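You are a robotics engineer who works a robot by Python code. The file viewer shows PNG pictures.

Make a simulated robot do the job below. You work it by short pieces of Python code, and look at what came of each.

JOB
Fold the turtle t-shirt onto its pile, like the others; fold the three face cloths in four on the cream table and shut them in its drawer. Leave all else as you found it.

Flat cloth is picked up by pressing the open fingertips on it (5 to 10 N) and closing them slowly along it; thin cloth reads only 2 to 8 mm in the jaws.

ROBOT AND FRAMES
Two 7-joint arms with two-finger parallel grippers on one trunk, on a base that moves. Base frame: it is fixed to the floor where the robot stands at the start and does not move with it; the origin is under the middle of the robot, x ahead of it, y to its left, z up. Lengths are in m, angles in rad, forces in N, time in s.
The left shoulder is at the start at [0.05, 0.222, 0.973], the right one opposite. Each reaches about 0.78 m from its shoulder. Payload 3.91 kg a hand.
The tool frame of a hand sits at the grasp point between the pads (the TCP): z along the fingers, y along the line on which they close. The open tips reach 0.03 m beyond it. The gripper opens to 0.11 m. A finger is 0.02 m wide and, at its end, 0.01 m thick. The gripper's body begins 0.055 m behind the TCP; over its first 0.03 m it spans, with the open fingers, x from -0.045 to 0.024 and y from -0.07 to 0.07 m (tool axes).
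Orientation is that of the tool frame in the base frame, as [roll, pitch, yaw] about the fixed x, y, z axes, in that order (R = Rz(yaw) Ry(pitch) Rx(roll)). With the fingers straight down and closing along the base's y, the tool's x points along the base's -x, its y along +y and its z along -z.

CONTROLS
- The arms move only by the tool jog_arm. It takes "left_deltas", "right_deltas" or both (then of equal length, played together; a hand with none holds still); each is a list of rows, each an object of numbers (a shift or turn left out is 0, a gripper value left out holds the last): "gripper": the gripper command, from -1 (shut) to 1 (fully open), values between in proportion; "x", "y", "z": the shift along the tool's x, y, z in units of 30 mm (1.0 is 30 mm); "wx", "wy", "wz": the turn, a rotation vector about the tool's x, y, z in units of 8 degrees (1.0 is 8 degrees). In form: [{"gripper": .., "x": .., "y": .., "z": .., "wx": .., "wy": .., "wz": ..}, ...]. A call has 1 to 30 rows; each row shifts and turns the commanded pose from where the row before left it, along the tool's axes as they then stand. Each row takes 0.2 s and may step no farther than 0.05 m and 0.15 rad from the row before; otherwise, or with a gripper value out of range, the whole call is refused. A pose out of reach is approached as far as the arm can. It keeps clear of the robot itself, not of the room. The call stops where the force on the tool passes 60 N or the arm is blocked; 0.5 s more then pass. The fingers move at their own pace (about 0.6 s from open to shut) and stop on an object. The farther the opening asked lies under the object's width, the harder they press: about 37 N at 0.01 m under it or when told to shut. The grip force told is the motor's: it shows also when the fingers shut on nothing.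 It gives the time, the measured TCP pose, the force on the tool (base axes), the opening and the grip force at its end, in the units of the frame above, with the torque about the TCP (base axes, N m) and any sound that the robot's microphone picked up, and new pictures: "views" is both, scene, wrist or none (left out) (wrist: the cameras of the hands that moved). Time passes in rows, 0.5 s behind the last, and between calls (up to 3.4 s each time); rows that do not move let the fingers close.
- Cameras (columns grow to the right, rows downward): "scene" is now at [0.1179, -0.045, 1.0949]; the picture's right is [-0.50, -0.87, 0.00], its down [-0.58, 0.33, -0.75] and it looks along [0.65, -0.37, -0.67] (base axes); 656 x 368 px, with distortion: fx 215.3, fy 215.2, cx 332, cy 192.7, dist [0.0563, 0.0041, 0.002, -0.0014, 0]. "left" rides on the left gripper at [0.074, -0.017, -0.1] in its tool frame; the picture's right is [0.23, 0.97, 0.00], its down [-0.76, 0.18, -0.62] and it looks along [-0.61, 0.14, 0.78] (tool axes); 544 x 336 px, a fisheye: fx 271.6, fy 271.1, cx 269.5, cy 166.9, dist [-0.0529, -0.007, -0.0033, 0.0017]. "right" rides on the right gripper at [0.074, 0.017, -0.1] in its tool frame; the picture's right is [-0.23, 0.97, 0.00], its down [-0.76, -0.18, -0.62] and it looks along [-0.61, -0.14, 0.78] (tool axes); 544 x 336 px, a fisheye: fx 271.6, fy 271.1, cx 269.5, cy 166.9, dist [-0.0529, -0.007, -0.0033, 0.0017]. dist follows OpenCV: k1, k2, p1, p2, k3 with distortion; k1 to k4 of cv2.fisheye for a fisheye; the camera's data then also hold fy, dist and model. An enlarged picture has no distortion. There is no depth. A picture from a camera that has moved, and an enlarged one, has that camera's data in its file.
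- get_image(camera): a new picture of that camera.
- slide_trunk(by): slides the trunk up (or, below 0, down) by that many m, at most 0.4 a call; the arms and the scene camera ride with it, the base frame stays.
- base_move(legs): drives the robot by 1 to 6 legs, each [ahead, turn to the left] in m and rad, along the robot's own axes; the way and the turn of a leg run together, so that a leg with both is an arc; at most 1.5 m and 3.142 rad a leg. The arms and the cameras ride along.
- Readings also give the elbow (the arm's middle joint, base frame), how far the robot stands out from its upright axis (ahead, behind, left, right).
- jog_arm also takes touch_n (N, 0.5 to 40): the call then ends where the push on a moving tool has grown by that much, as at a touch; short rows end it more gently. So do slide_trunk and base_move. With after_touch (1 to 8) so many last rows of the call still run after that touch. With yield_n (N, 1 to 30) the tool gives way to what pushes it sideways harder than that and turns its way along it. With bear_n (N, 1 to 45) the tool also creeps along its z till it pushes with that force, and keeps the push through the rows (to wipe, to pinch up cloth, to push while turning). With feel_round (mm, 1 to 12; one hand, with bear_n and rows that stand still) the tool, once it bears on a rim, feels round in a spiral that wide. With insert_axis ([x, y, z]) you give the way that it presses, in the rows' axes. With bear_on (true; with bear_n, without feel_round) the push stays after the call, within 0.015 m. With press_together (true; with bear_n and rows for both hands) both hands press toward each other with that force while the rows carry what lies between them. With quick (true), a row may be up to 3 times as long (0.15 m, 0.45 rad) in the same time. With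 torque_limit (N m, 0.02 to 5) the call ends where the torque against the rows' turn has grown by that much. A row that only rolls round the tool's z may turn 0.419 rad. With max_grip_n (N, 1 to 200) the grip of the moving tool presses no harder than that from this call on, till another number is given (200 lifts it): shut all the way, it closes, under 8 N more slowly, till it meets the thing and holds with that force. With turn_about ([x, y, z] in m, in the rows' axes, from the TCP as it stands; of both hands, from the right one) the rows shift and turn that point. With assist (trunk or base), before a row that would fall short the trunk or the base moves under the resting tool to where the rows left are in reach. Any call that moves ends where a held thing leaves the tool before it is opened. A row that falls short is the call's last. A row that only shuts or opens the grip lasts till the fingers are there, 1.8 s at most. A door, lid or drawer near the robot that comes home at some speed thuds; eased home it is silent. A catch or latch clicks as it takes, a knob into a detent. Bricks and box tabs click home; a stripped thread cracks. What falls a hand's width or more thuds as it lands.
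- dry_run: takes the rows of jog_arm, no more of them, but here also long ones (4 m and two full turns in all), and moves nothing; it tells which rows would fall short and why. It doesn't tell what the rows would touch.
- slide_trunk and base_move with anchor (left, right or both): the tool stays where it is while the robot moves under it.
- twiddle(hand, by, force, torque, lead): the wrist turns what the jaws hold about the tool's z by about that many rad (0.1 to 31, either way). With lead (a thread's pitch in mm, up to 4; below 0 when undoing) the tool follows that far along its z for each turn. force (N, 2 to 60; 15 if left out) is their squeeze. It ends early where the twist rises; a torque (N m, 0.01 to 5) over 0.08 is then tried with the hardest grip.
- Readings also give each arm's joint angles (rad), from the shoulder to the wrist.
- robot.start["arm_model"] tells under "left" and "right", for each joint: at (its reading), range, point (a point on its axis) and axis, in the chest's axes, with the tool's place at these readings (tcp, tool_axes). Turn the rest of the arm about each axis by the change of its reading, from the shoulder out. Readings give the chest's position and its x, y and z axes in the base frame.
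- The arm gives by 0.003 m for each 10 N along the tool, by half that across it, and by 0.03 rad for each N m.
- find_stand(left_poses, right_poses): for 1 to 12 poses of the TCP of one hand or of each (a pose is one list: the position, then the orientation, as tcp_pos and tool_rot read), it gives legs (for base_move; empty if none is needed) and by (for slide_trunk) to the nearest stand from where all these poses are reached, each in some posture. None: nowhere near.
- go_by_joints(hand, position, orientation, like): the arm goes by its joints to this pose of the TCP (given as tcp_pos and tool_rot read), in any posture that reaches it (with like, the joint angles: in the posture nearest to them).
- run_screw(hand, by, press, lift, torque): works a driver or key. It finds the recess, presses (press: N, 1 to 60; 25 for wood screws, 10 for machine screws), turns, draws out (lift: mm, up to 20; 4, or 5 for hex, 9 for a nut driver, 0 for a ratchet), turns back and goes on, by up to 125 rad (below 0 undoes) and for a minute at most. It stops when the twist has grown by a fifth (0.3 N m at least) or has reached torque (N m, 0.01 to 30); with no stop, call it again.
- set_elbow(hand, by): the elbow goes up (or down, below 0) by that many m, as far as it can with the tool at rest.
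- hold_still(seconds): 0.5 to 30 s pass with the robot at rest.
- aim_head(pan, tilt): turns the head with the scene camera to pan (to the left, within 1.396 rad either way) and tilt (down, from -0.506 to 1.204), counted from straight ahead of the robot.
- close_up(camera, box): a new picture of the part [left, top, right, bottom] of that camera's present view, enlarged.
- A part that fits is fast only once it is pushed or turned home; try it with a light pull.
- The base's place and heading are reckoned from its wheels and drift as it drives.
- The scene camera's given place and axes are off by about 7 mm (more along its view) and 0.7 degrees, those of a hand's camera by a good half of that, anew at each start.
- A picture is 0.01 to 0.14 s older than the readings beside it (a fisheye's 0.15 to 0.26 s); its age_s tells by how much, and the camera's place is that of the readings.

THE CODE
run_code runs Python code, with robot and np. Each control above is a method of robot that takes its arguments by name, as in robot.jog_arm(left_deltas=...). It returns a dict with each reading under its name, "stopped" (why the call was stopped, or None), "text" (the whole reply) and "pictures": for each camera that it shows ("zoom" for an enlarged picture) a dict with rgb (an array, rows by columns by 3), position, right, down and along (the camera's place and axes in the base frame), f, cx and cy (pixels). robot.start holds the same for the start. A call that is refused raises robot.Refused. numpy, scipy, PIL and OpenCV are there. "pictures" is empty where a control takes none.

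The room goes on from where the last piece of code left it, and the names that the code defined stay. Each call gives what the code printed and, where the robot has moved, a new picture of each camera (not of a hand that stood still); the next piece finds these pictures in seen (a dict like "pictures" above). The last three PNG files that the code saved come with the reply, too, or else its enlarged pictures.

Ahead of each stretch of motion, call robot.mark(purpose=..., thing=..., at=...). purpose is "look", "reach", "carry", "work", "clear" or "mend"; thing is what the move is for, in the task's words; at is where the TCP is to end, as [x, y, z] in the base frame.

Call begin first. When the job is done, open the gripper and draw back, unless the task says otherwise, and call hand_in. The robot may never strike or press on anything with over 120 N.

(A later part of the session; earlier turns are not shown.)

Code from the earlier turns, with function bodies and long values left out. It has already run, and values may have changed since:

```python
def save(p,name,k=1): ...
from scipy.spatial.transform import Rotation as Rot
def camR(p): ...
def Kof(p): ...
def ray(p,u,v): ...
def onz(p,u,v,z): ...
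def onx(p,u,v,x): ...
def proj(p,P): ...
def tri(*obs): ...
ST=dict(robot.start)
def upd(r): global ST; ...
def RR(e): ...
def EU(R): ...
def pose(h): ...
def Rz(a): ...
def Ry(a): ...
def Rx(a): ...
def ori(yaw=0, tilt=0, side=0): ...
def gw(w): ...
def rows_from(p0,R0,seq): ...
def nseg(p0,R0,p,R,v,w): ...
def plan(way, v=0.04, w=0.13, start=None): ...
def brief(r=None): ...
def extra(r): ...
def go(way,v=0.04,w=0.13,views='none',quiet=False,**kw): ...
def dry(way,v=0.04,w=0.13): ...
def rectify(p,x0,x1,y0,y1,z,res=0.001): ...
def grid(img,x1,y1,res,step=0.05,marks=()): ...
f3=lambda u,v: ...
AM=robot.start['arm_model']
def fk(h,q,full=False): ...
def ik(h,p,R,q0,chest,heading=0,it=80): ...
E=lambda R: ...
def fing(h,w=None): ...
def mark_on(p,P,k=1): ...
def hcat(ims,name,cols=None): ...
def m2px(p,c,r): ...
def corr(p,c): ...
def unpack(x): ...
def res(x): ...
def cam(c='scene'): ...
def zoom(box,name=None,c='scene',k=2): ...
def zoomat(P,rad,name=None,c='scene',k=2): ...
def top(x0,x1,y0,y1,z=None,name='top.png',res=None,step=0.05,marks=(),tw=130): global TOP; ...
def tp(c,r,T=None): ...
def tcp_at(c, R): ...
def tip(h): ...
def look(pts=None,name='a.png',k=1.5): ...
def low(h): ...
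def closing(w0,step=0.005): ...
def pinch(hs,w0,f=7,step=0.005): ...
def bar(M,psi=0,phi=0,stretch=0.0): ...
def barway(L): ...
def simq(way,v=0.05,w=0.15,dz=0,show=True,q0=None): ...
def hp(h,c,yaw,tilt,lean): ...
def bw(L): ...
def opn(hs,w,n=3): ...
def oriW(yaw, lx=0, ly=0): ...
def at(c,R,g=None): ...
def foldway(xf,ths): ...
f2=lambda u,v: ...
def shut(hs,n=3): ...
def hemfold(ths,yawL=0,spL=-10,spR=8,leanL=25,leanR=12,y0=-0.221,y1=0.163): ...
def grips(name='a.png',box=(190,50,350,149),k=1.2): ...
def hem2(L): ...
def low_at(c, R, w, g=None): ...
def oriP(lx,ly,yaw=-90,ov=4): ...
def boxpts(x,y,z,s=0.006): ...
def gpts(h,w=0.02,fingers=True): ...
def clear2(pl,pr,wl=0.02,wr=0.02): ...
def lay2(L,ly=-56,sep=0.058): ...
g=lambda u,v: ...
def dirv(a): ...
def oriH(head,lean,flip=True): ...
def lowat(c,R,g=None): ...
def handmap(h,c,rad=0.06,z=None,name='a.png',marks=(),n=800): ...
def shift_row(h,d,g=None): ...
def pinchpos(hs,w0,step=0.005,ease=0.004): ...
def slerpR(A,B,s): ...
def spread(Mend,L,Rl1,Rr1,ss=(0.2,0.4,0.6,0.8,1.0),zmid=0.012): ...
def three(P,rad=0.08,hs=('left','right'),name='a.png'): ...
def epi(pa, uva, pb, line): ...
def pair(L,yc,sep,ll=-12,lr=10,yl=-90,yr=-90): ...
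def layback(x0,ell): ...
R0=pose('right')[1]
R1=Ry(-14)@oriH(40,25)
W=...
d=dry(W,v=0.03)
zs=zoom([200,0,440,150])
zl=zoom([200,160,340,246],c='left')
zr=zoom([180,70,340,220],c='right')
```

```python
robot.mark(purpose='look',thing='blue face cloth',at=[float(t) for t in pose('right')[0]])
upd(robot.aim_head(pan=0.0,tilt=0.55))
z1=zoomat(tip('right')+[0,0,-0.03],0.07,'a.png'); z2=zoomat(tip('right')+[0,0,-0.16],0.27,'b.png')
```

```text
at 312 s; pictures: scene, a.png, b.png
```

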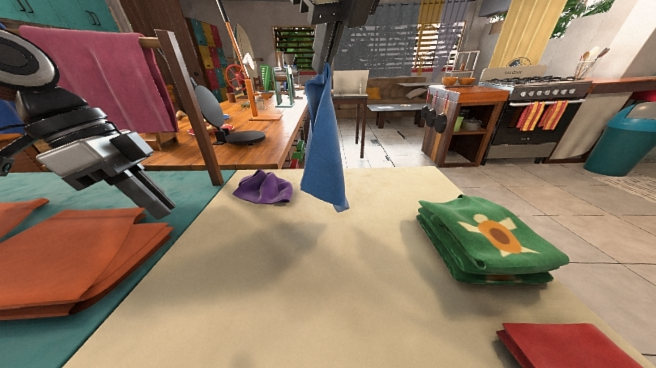

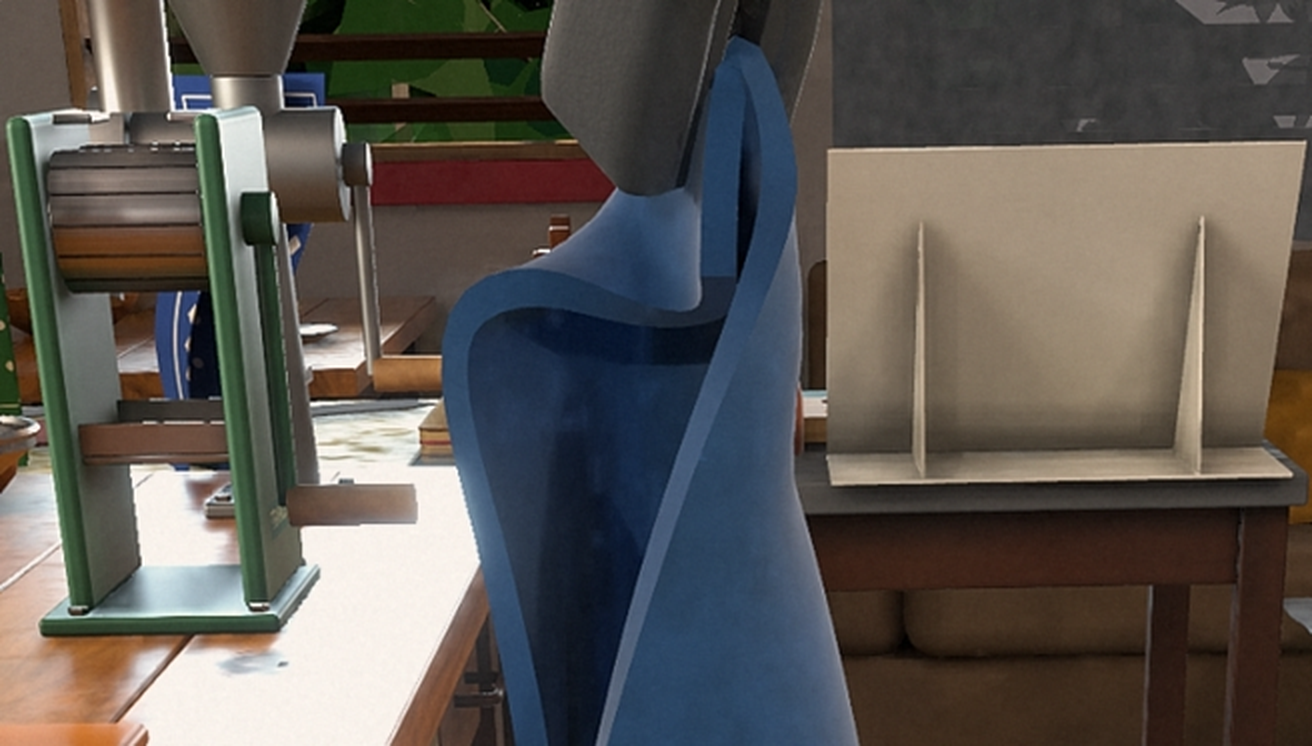

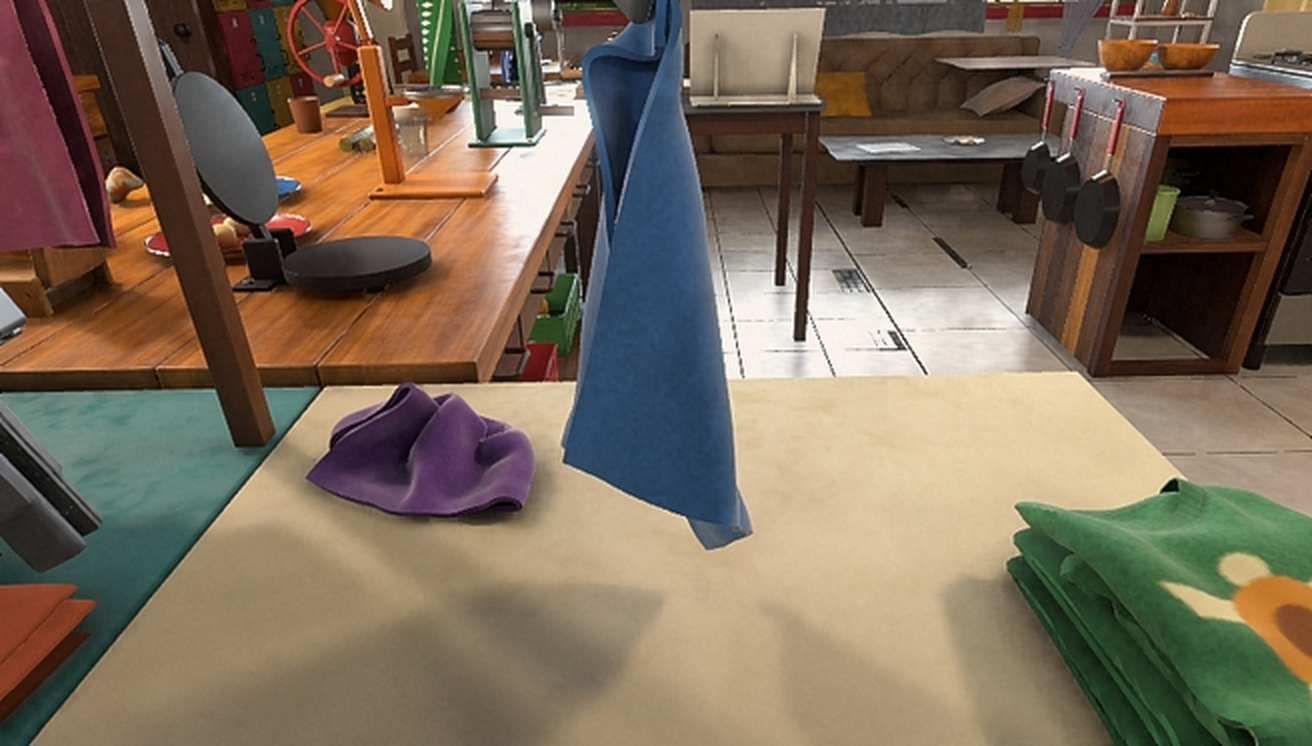

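```python
print(AM['left']['range']); print(ST['right_joint angles'],ST['left_joint angles'])
for rot,lx,T in[(65,10,[0.83,-0.04,1.195]),(65,15,[0.83,-0.04,1.195]),(65,5,[0.80,-0.04,1.195])]:
    R2=Ry(-lx)@Rz(rot)@R1; T=np.array(T)
    Cp=T+Rz(rot)@np.array([-0.035,0.052,-0.204]); hd=-128+rot
    RL=oriH(hd,78,False)
    W={'right':[at((tip('right')+T)/2,slerpR(R1,R2,.5)),at(T,R2)],'left':[at([0.75,0.13,1.0],slerpR(pose('left')[1],RL,.5),gw(0.03)),at(Cp-RL[:,2]*0.07+[0,0,0.011],RL)]}
    print(rot,lx,T,Cp); d=dry(W,v=0.03,w=0.1); print(simq(W,show=True))
```

```text
[[-1.15192, 2.96706], [-0.40143, 2.56563], [-2.56563, 2.56563], [0.03491, 2.51327], [-2.86234, 2.86234], [-2.00713, 2.00713], [-3.00197, 3.00197]]
[2.211, 0.152, -1.548, 1.059, -1.363, 1.398, 0.232] [2.267, 1.1, -2.101, 1.623, 2.213, -1.485, -0.747]
65 10 [ 0.83  -0.04   1.195] [ 0.7681 -0.0497  0.991 ]
12 every row is in reach
right 0 [ 2.19  0.19 -1.51  1.1  -1.34  1.38  0.1 ] 0.0
right 3 [ 2.11  0.25 -1.4   1.1  -1.24  1.39 -0.36] 0.0
right 6 [ 2.04  0.22 -1.3   0.97 -1.12  1.5  -0.84] 0.0
right 7 [ 2.03  0.19 -1.27  0.91 -1.09  1.56 -1.01] 0.0
left 0 [ 2.26  1.16 -2.08  1.7   2.24 -1.37 -0.72] 0.0
left 3 [ 2.2   1.34 -2.04  1.96  2.31 -0.97 -0.72] 0.0
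left 6 [ 2.04  1.35 -2.04  2.23  2.38 -0.36 -0.78] 0.0001
left 7 [ 1.89  1.3  -1.97  2.3   2.46 -0.14 -0.9 ] 0.0001
0.00011355544084160406
65 15 [ 0.83  -0.04   1.195] [ 0.7681 -0.0497  0.991 ]
12 every row is in reach
right 0 [ 2.19  0.2  -1.52  1.11 -1.35  1.37  0.1 ] 0.0
right 3 [ 2.12  0.27 -1.41  1.15 -1.26  1.36 -0.34] 0.0
right 6 [ 2.05  0.26 -1.31  1.07 -1.16  1.44 -0.83] 0.0
right 7 [ 2.03  0.24 -1.28  1.02 -1.13  1.49 -0.99] 0.0
left 0 [ 2.26  1.16 -2.08  1.7   2.24 -1.37 -0.72] 0.0
left 3 [ 2.2   1.34 -2.04  1.96  2.31 -0.97 -0.72] 0.0
left 6 [ 2.04  1.35 -2.04  2.23  2.38 -0.36 -0.78] 0.0001
left 7 [ 1.89  1.3  -1.97  2.3   2.46 -0.14 -0.9 ] 0.0001
0.00011355544084160406
65 5 [ 0.8   -0.04   1.195] [ 0.7381 -0.0497  0.991 ]
12 every row is in reach
right 0 [ 2.19  0.2  -1.51  1.11 -1.33  1.39  0.11] 0.0
right 3 [ 2.11  0.27 -1.39  1.14 -1.21  1.41 -0.31] 0.0
right 6 [ 2.04  0.25 -1.28  1.05 -1.08  1.53 -0.75] 0.0
right 7 [ 2.03  0.22 -1.25  1.   -1.04  1.6  -0.89] 0.0
left 0 [ 2.26  1.16 -2.08  1.7   2.24 -1.37 -0.72] 0.0
left 3 [ 2.2   1.34 -2.04  1.96  2.31 -0.97 -0.72] 0.0
left 6 [ 2.08  1.41 -2.07  2.32  2.29 -0.37 -0.69] 0.0001
left 7 [ 2.02  1.37 -2.1   2.41  2.26 -0.11 -0.71] 0.0001
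8.1374125420872e-05
at 312 s; pictures: scene
```

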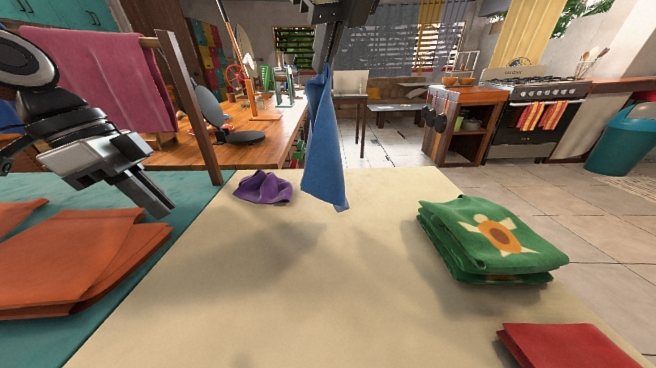

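```python
rot=65; R2=Ry(-10)@Rz(rot)@R1; T=np.array([0.83,-0.04,1.195])
Cp=T+Rz(rot)@np.array([-0.035,0.052,-0.204]); hd=-128+rot
RL=oriH(hd,80,False)
W={'right':[at((tip('right')+T)/2,slerpR(R1,R2,.5)),at(T,R2)],'left':[at([0.75,0.13,1.0],slerpR(pose('left')[1],RL,.5),gw(0.032)),at(Cp-RL[:,2]*0.07+[0,0,0.011],RL)]}
print(clear2(W['left'][-1],W['right'][-1]))
robot.mark(purpose='reach',thing='second corner of the blue face cloth',at=[float(t) for t in W['left'][-1][0]])
go(W,v=0.03,w=0.09); upd(robot.hold_still(seconds=2)); brief()
Z=three(Cp,0.07); look(name='b.png')
```

```text
(0.1837, 0.932, 1.217)
  > left joints allow a turn about the tool's z of: [2.443, -4.189]
  > right joints allow a turn about the tool's z of: [4.189, -1.92]
  > stops so far: 1
t=315.2 stop=None base=[0.3168, -0.0735, -0.01] trunk=[0.3164, -0.0725, 1.0741]
 left p=[0.7232, 0.0386, 1.0201] rot=[3.136, 1.4, 2.035] F=[-2.3, 0.8, 3.9] w=0.0316 gf=0.1 elbow=[0.463, 0.432, 1.085]
 right p=[0.8263, -0.0569, 1.2189] rot=[2.766, -0.546, 2.026] F=[-1.6, 0.8, 1.1] w=0.0035 gf=26.6 elbow=[0.625, -0.332, 1.212]
t=317.3 stop=None base=[0.3168, -0.0736, -0.01] trunk=[0.3164, -0.0725, 1.0741]
 left p=[0.7232, 0.0386, 1.0199] rot=[3.14, 1.398, 2.035] F=[-2.5, 1.0, 4.0] w=0.0316 gf=0.0 elbow=[0.463, 0.432, 1.085]
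 right p=[0.8265, -0.0572, 1.2189] rot=[2.766, -0.546, 2.025] F=[-1.5, 0.8, 1.1] w=0.0035 gf=26.2 elbow=[0.625, -0.332, 1.212]
at 317 s; pictures: scene, right, left, a.png, b.png
```

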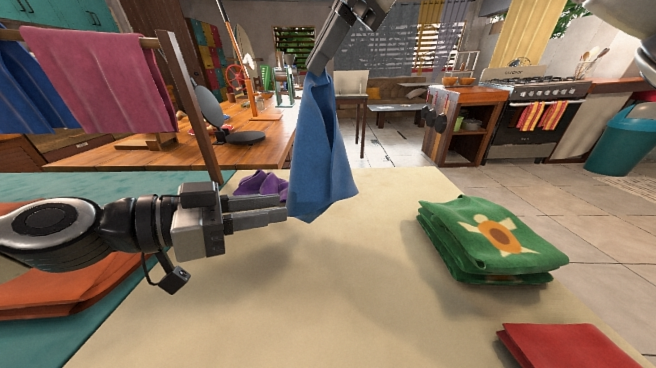

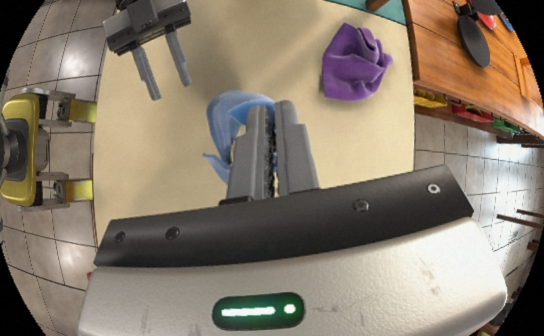

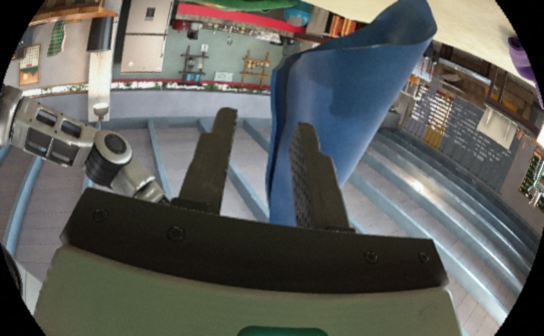

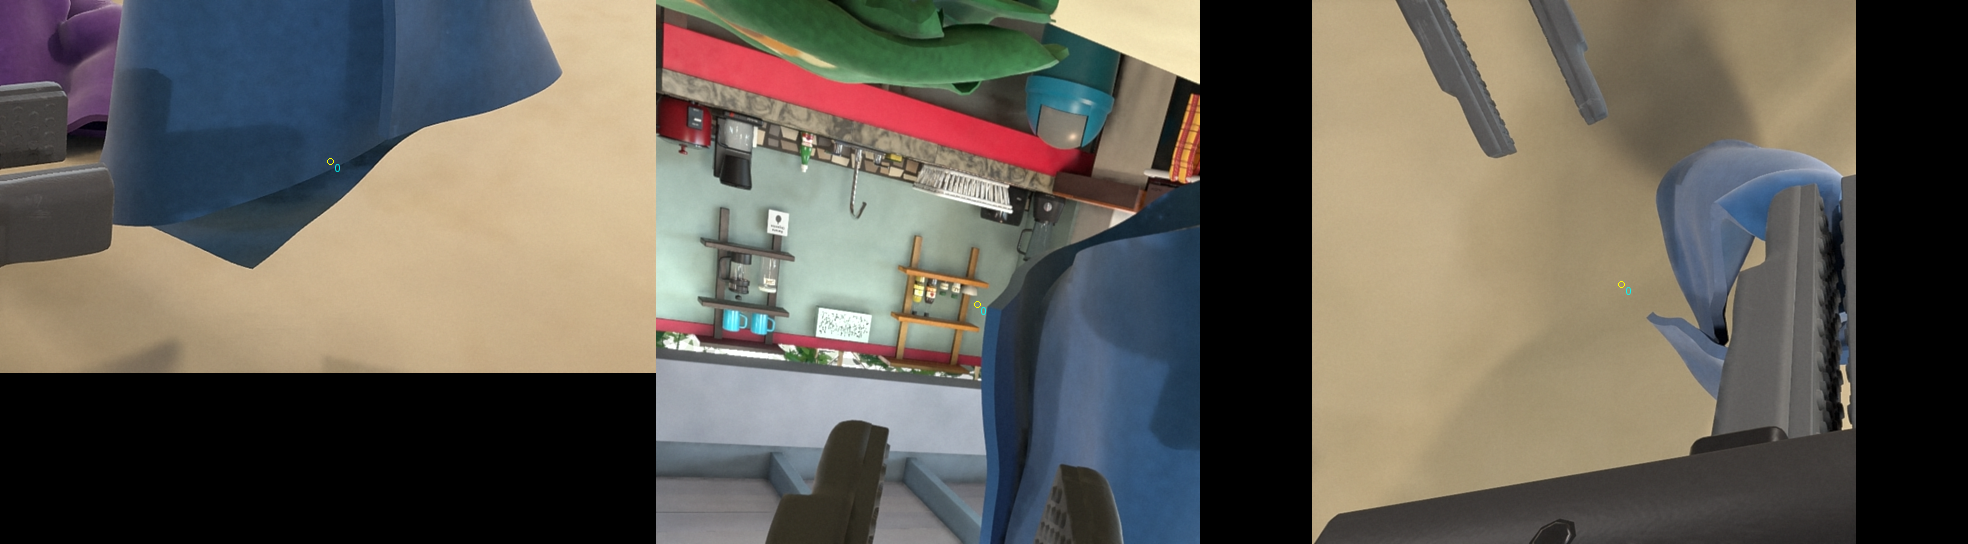

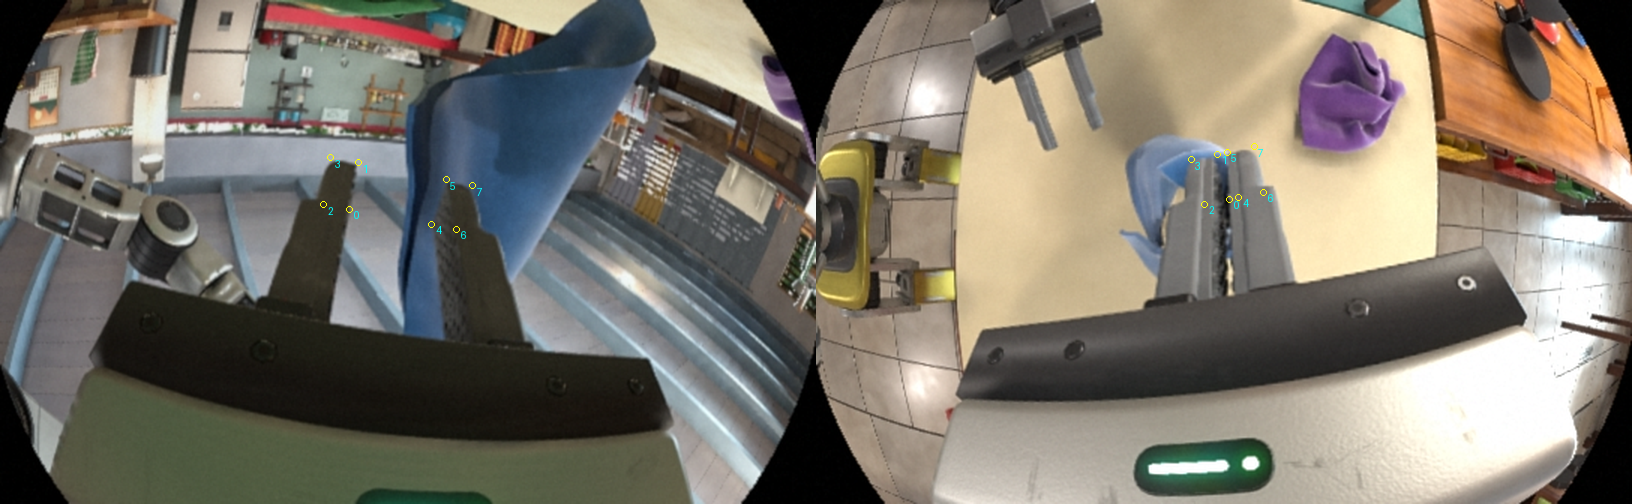

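```python
print(tri((Z['scene'],388,140),(Z['left'],990-656,310),(Z['right'],1650-1312,316)))
print(tri((Z['scene'],388,140),(Z['left'],990-656,310)))
print(tri((Z['left'],990-656,310),(Z['right'],1650-1312,316)))
C=tri((Z['scene'],388,140),(Z['left'],990-656,310),(Z['right'],1650-1312,316))[0]
zs=zoomat(C+[0.02,0,0.03],0.17,'a.png'); zr=zoomat(C+[0.01,0,0],0.035,c='right'); zl=zoomat(C+[0.01,0,0.02],0.05,c='left')
hcat([mark_on(zr,[C],1.5),mark_on(zl,[C],1.5)],'b.png')
```

```text
(array([ 0.781 , -0.0648,  0.9922]), [0.0027, 0.0022, 0.0011])
(array([ 0.7801, -0.0649,  0.9924]), [0.0023, 0.0023])
(array([ 0.7818, -0.0643,  0.9943]), [0.0003, 0.0003])
at 317 s; pictures: a.png, b.png
```

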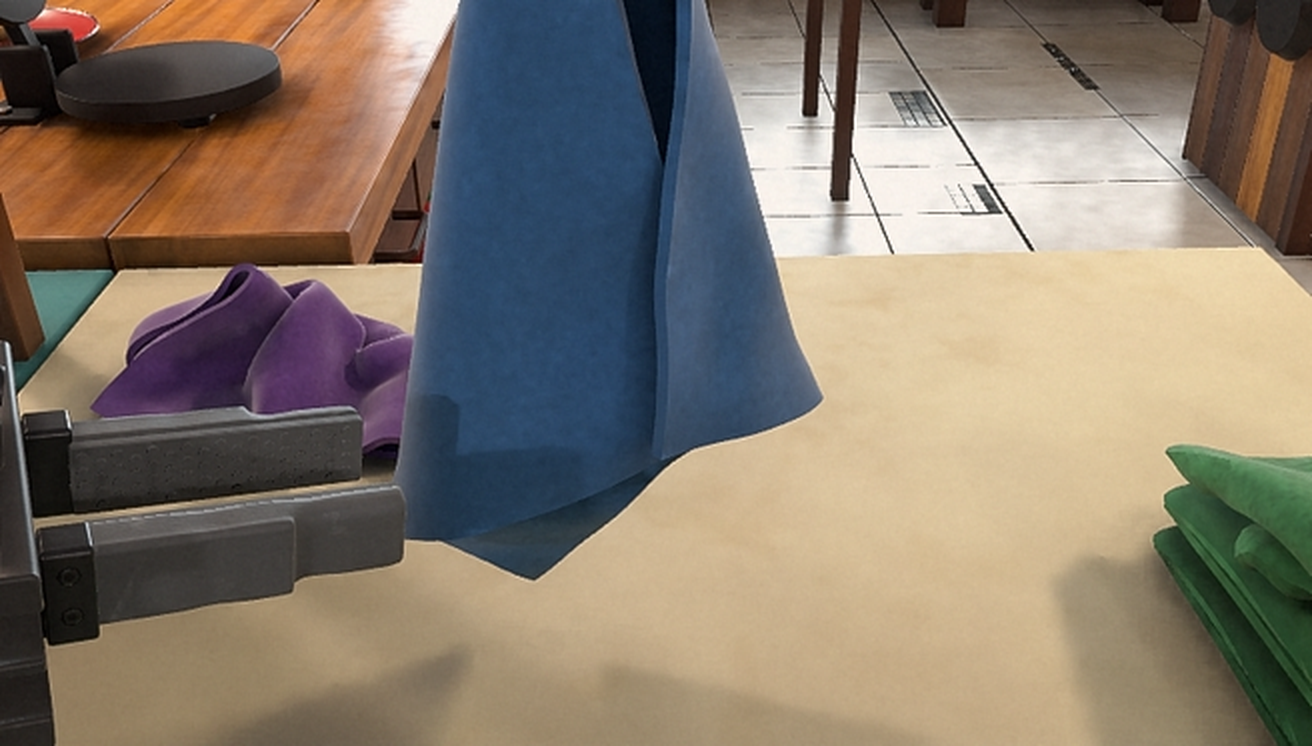

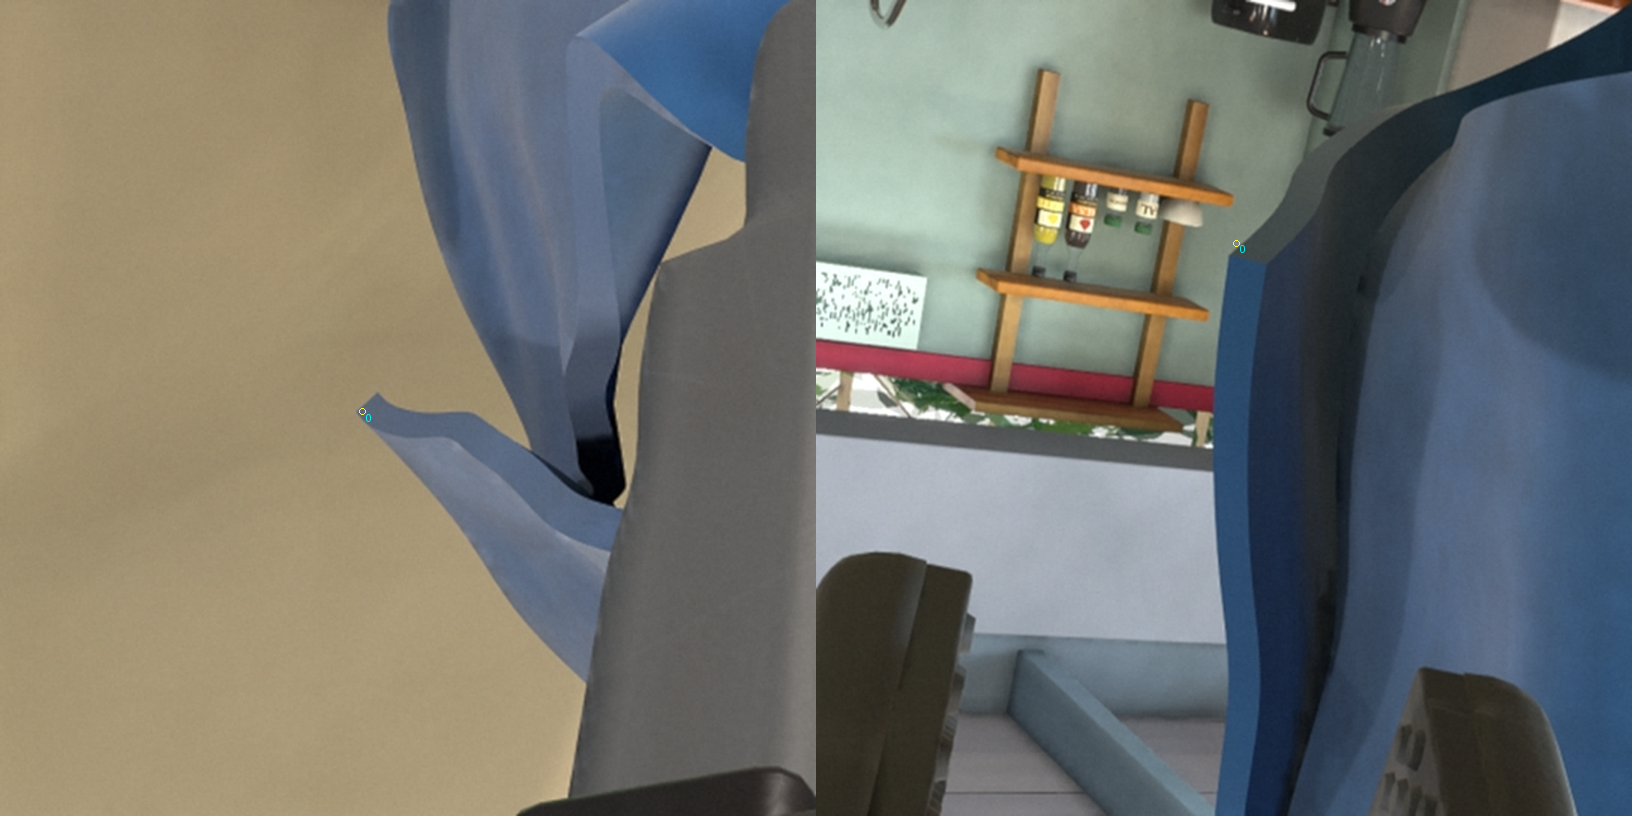

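```python
L1=[((u-816)/1.5,v/1.5) for u,v in[(1230,255),(1275,205),(1305,160),(1360,120),(1420,100),(1500,75),(1580,40),(1630,8)]]
for uv in[(400,455),(440,500),(480,560),(520,615),(585,680)]:
    print('lower',epi(zr,np.array(uv)/1.5,zl,L1))
L2=[((u-816)/1.5,v/1.5) for u,v in[(1245,258),(1235,400),(1232,540),(1245,660),(1243,810)]]
for uv in[(400,420),(460,425),(520,480),(600,525)]:
    print('upper',epi(zr,np.array(uv)/1.5,zl,L2))
L3=[((u-816)/1.5,v/1.5) for u,v in[(1460,120),(1500,98),(1560,82),(1630,70)]]
for uv in[(545,470),(500,410),(450,310),(415,190),(390,50)]:
    print('other',epi(zr,np.array(uv)/1.5,zl,L3), onz(zr,*(np.array(uv)/1.5),0.99))
print(onz(zr,600/1.5,495/1.5,0.99),onz(zr,600/1.5,495/1.5,1.01))
```

```text
lower (array([ 0.7867, -0.071 ,  0.9916]), np.float64(0.5))
lower (array([ 0.7927, -0.0775,  0.9897]), np.float64(0.3))
lower (array([ 0.7989, -0.0862,  0.9902]), np.float64(0.5))
lower (array([ 0.8051, -0.0943,  0.9889]), np.float64(0.2))
lower (array([ 0.8153, -0.1044,  0.9848]), np.float64(0.6))
upper (array([ 0.7874, -0.0655,  1.015 ]), np.float64(0.2))
upper (array([ 0.7957, -0.0654,  1.0403]), np.float64(0.4))
upper (array([ 0.8032, -0.0715,  1.055 ]), np.float64(0.3))
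upper (array([ 0.8125, -0.076 ,  1.067 ]), np.float64(15.1))
other (array([ 0.8082, -0.0728,  0.9761]), np.float64(18.6)) [ 0.8079 -0.0724  0.99  ]
other (array([ 0.801 , -0.0638,  0.9758]), np.float64(21.9)) [ 0.8009 -0.0637  0.99  ]
other (array([ 0.7929, -0.0488,  0.9745]), np.float64(7.2)) [ 0.7931 -0.0493  0.99  ]
other (array([ 0.7868, -0.0304,  0.9702]), np.float64(0.7)) [ 0.7874 -0.032   0.99  ]
other (array([ 0.7821, -0.0086,  0.9662]), np.float64(16.2)) [ 0.7831 -0.0119  0.99  ]
[ 0.8162 -0.0758  0.99  ] [ 0.8152 -0.0749  1.01  ]
at 317 s; pictures: none, as the robot has not moved
```

```python
C=np.array([0.7812,-0.0645,0.993]); d_=dirv(-50); n_=dirv(40)
RL=Rot.from_rotvec(np.radians(-8)*d_).as_matrix()@oriH(-48,84,False)
print('tool x',RL[:,0], 'up-lean toward n:',-RL[:,0]@n_)
G=C+0.019*d_+[0,0,0.011]+n_*(0.002+0.0055-0.011)
W={'left':[at(G-RL[:,2]*0.05,RL,gw(0.022)),at(G,RL)]}
d=dry(W,v=[0.02,0.015],w=0.1)
if 'every row' in d['text'] and -RL[:,0]@n_>0:
    go(W,v=[0.02,0.015],w=0.1)
    Z=three(G,0.035)
```

```text
tool x [-0.1759 -0.0113 -0.9843] up-lean toward n: 0.14202318491491206
8 every row is in reach
  > left joints allow a turn about the tool's z of: [2.618, -4.014]
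  > stops so far: 1
t=319.3 stop=None base=[0.3168, -0.0736, -0.01] trunk=[0.3163, -0.0724, 1.0741]
 left p=[0.771, -0.0593, 1.0075] rot=[-2.245, 1.393, -3.086] F=[-3.3, 0.1, 4.3] w=0.0216 gf=0.1 elbow=[0.588, 0.338, 1.148]
 right p=[0.8264, -0.0571, 1.2189] rot=[2.766, -0.546, 2.026] F=[-1.3, 1.2, 1.0] w=0.0035 gf=27.4 elbow=[0.625, -0.332, 1.212]
at 320 s; pictures: scene, left, a.png
```

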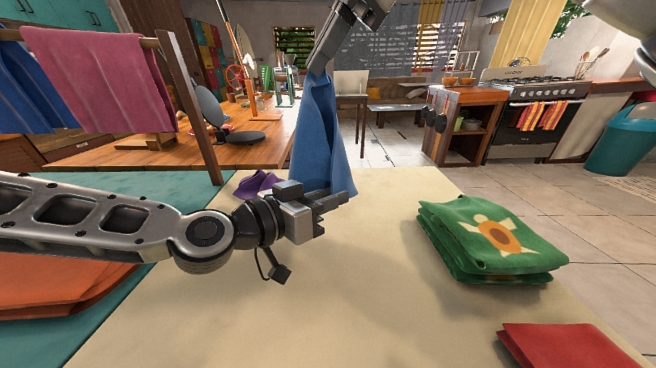

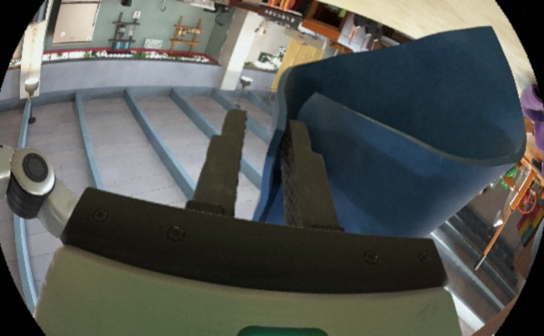

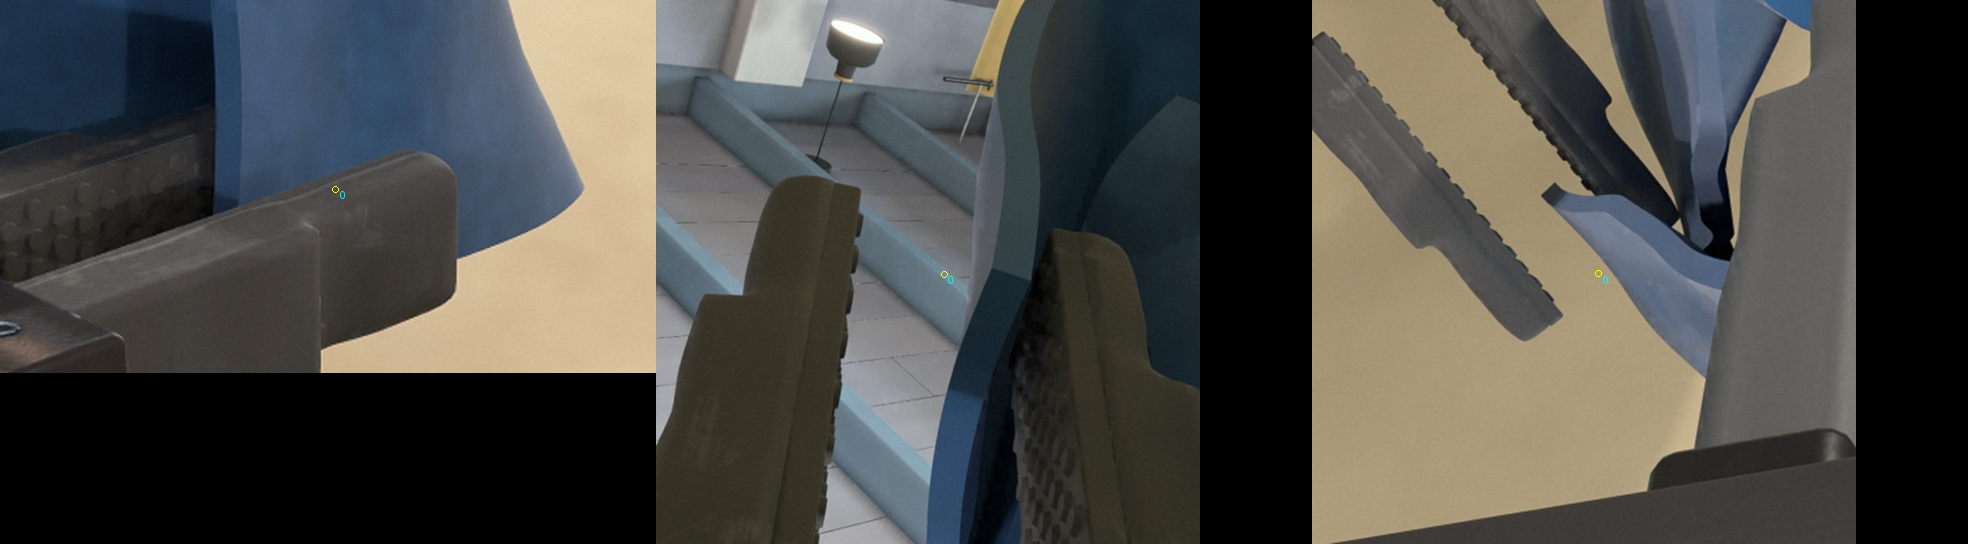

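```python
shut(['left'],3); brief()
print(np.linalg.norm(tip('left')-tip('right')))
Rl1=oriW(-90,0,-6); Rr1=oriW(-4,20,8)
W=spread([0.80,0.16,1.11],0.204,Rl1,Rr1,zmid=0.018)
d=dry(W,v=0.03,w=0.1)
for a,b in zip(W['left'],W['right']): print(np.round(a[0],3),np.round(b[0],3),clear2(a,b))
save(zoom((190,50,350,149),c='left'),'a.png',1.3)
```

```text
t=320.6 stop=None base=[0.3168, -0.0736, -0.01] trunk=[0.3164, -0.0725, 1.0741]
 left p=[0.7709, -0.0594, 1.0073] rot=[-2.25, 1.393, -3.091] F=[-3.4, 0.3, 4.3] w=0.0027 gf=37.3 elbow=[0.588, 0.339, 1.148]
 right p=[0.8268, -0.0574, 1.2187] rot=[2.766, -0.546, 2.025] F=[-1.3, 1.1, 1.0] w=0.0035 gf=26.8 elbow=[0.625, -0.332, 1.212]
0.19949197323516488
20 every row is in reach
[0.772 0.021 1.024] [ 0.825 -0.046  1.237] (0.1556, 0.959, 1.242)
[0.776 0.098 1.051] [ 0.82  -0.033  1.236] (0.163, 1.02, 1.251)
[0.783 0.166 1.081] [ 0.812 -0.014  1.216] (0.1565, 1.087, 1.243)
[0.792 0.222 1.111] [0.802 0.014 1.182] (0.1402, 1.15, 1.21)
[0.8   0.265 1.14 ] [0.79  0.054 1.138] (0.1077, 1.192, 1.17)
at 321 s; pictures: scene, left, a.png
```

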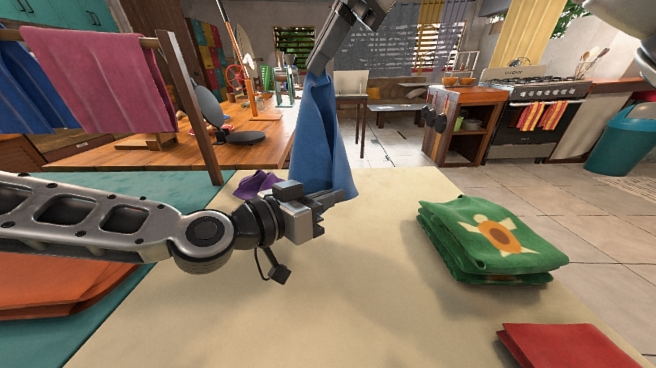

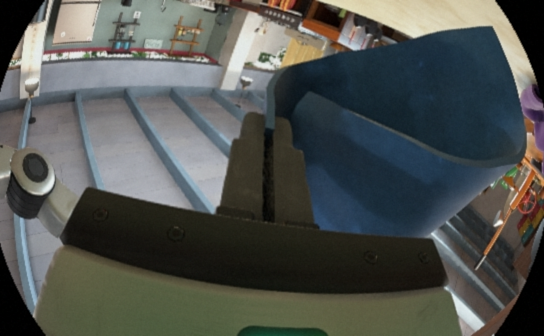

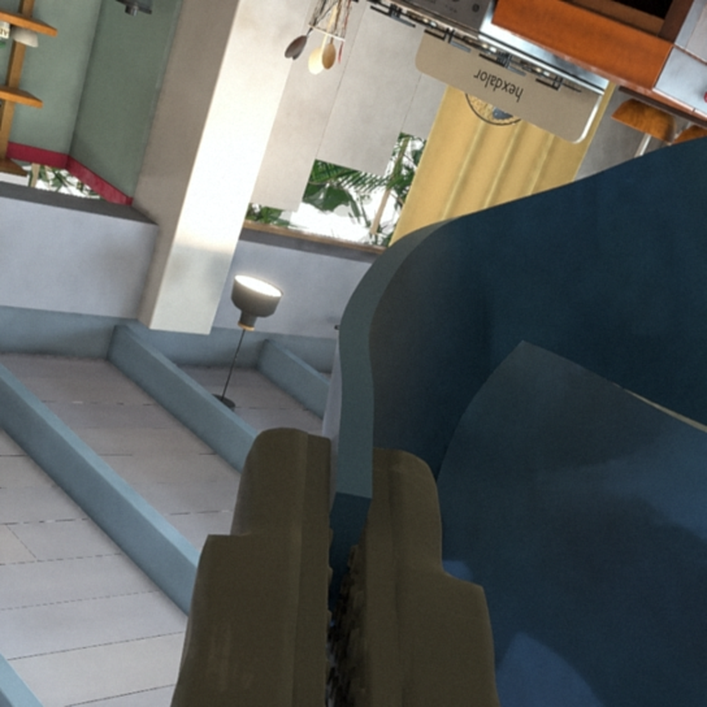

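```python
robot.mark(purpose='work',thing='spread the blue face cloth',at=[float(t) for t in W['left'][-1][0]])
go(W,v=0.03,w=0.1); upd(robot.hold_still(seconds=1.5)); brief()
zs=zoomat([0.80,0.15,1.0],0.2,'a.png'); look(name='b.png')
```

```text
> left joints allow a turn about the tool's z of: [1.745, -4.363]
  > right joints allow a turn about the tool's z of: [4.887, -1.047]
  > stops so far: 1
t=326.0 stop=None base=[0.3168, -0.0736, -0.01] trunk=[0.3165, -0.0725, 1.0745]
 left p=[0.8007, 0.2653, 1.1393] rot=[-3.14, 0.11, 1.571] F=[0.7, -2.4, 0.9] w=0.0027 gf=37.0 elbow=[0.535, 0.342, 1.23]
 right p=[0.7893, 0.0549, 1.1387] rot=[2.962, 0.34, 3.023] F=[-1.6, 3.7, 0.3] w=0.0038 gf=27.2 elbow=[0.61, -0.221, 1.224]
t=327.6 stop=None base=[0.3168, -0.0736, -0.01] trunk=[0.3164, -0.0724, 1.0745]
 left p=[0.8006, 0.2656, 1.1392] rot=[-3.14, 0.11, 1.571] F=[0.8, -2.6, 1.3] w=0.0027 gf=36.9 elbow=[0.535, 0.342, 1.23]
 right p=[0.7892, 0.055, 1.1386] rot=[2.962, 0.34, 3.025] F=[-1.7, 3.9, 0.4] w=0.0038 gf=26.9 elbow=[0.61, -0.221, 1.224]
at 328 s; pictures: scene, right, left, a.png, b.png
```

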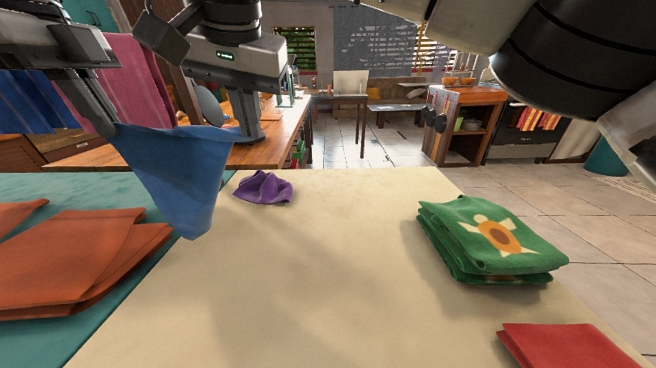

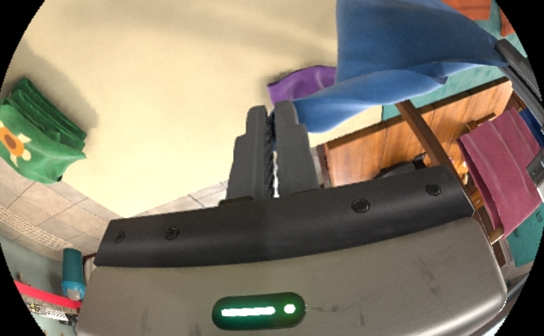

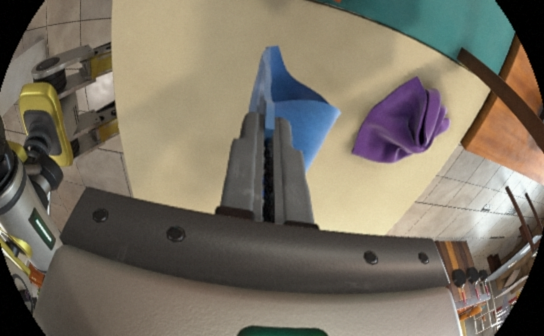

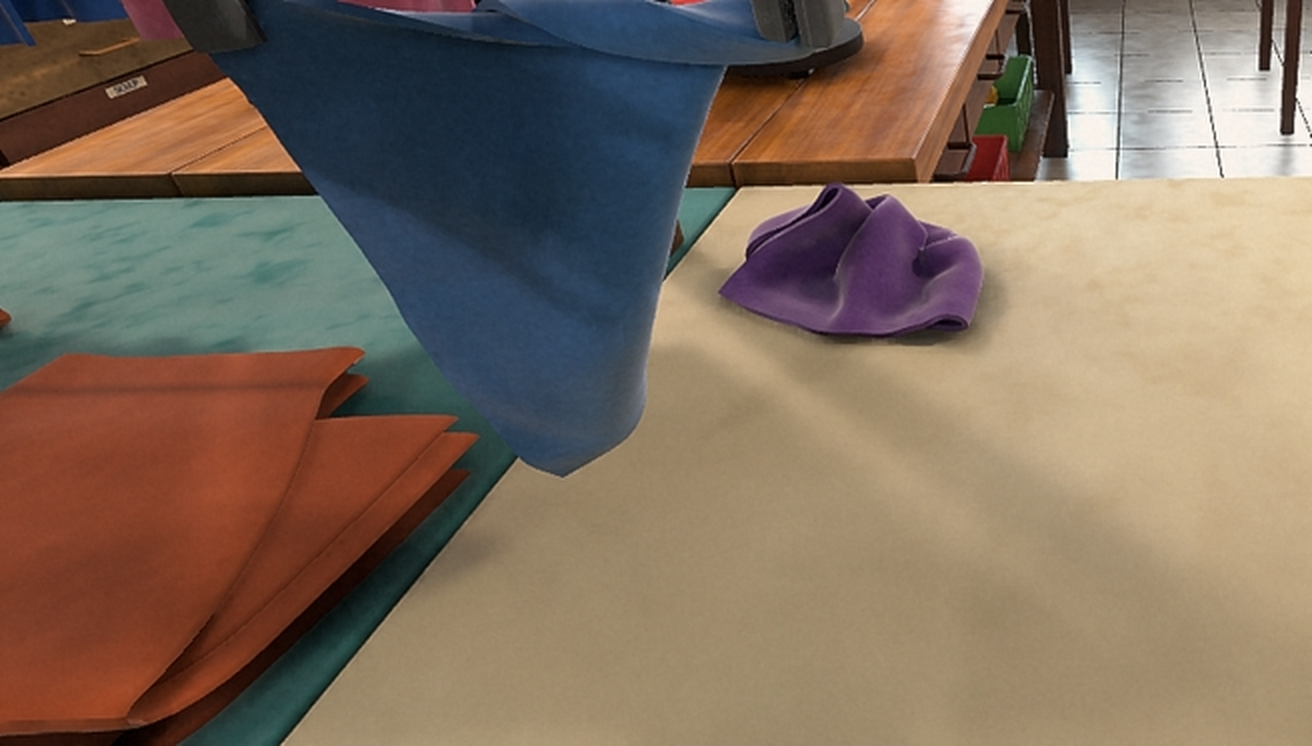

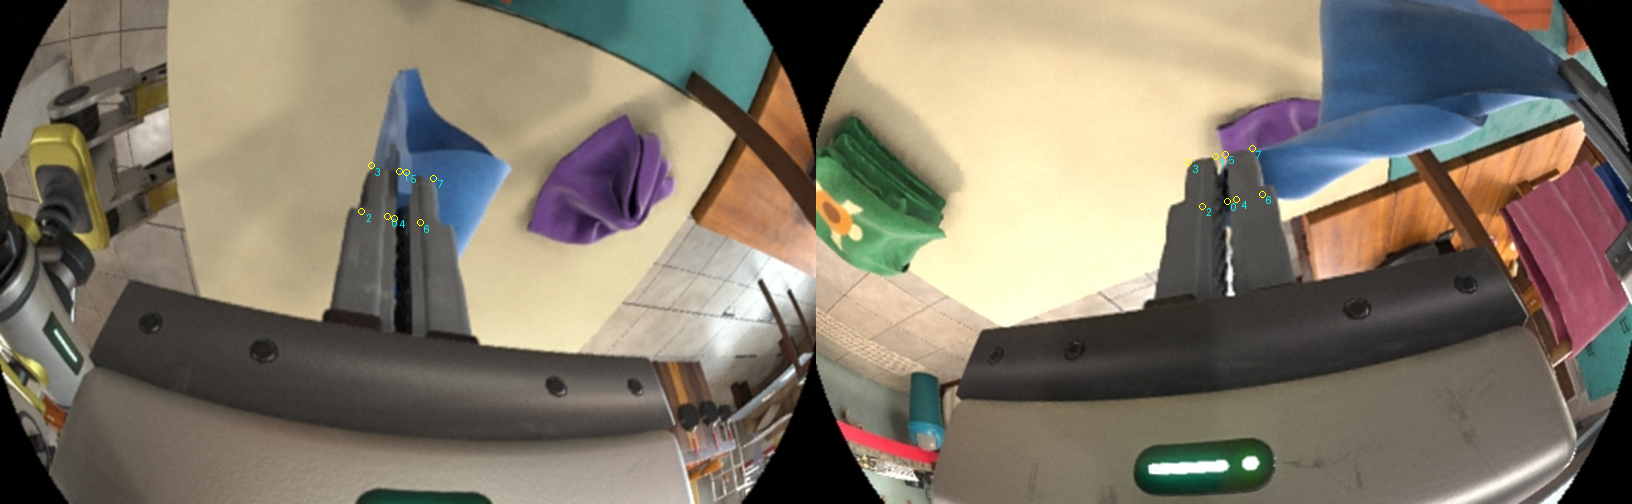

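```python
z1=zoomat([0.80,0.14,1.10],0.1,'a.png'); z2=zoom([240,0,520,160],c='right'); save(z2,'b.png',2); z3=zoomat([0.80,0.07,1.105],0.04,'c.png')
```

```text
at 328 s; pictures: a.png, b.png, c.png
```

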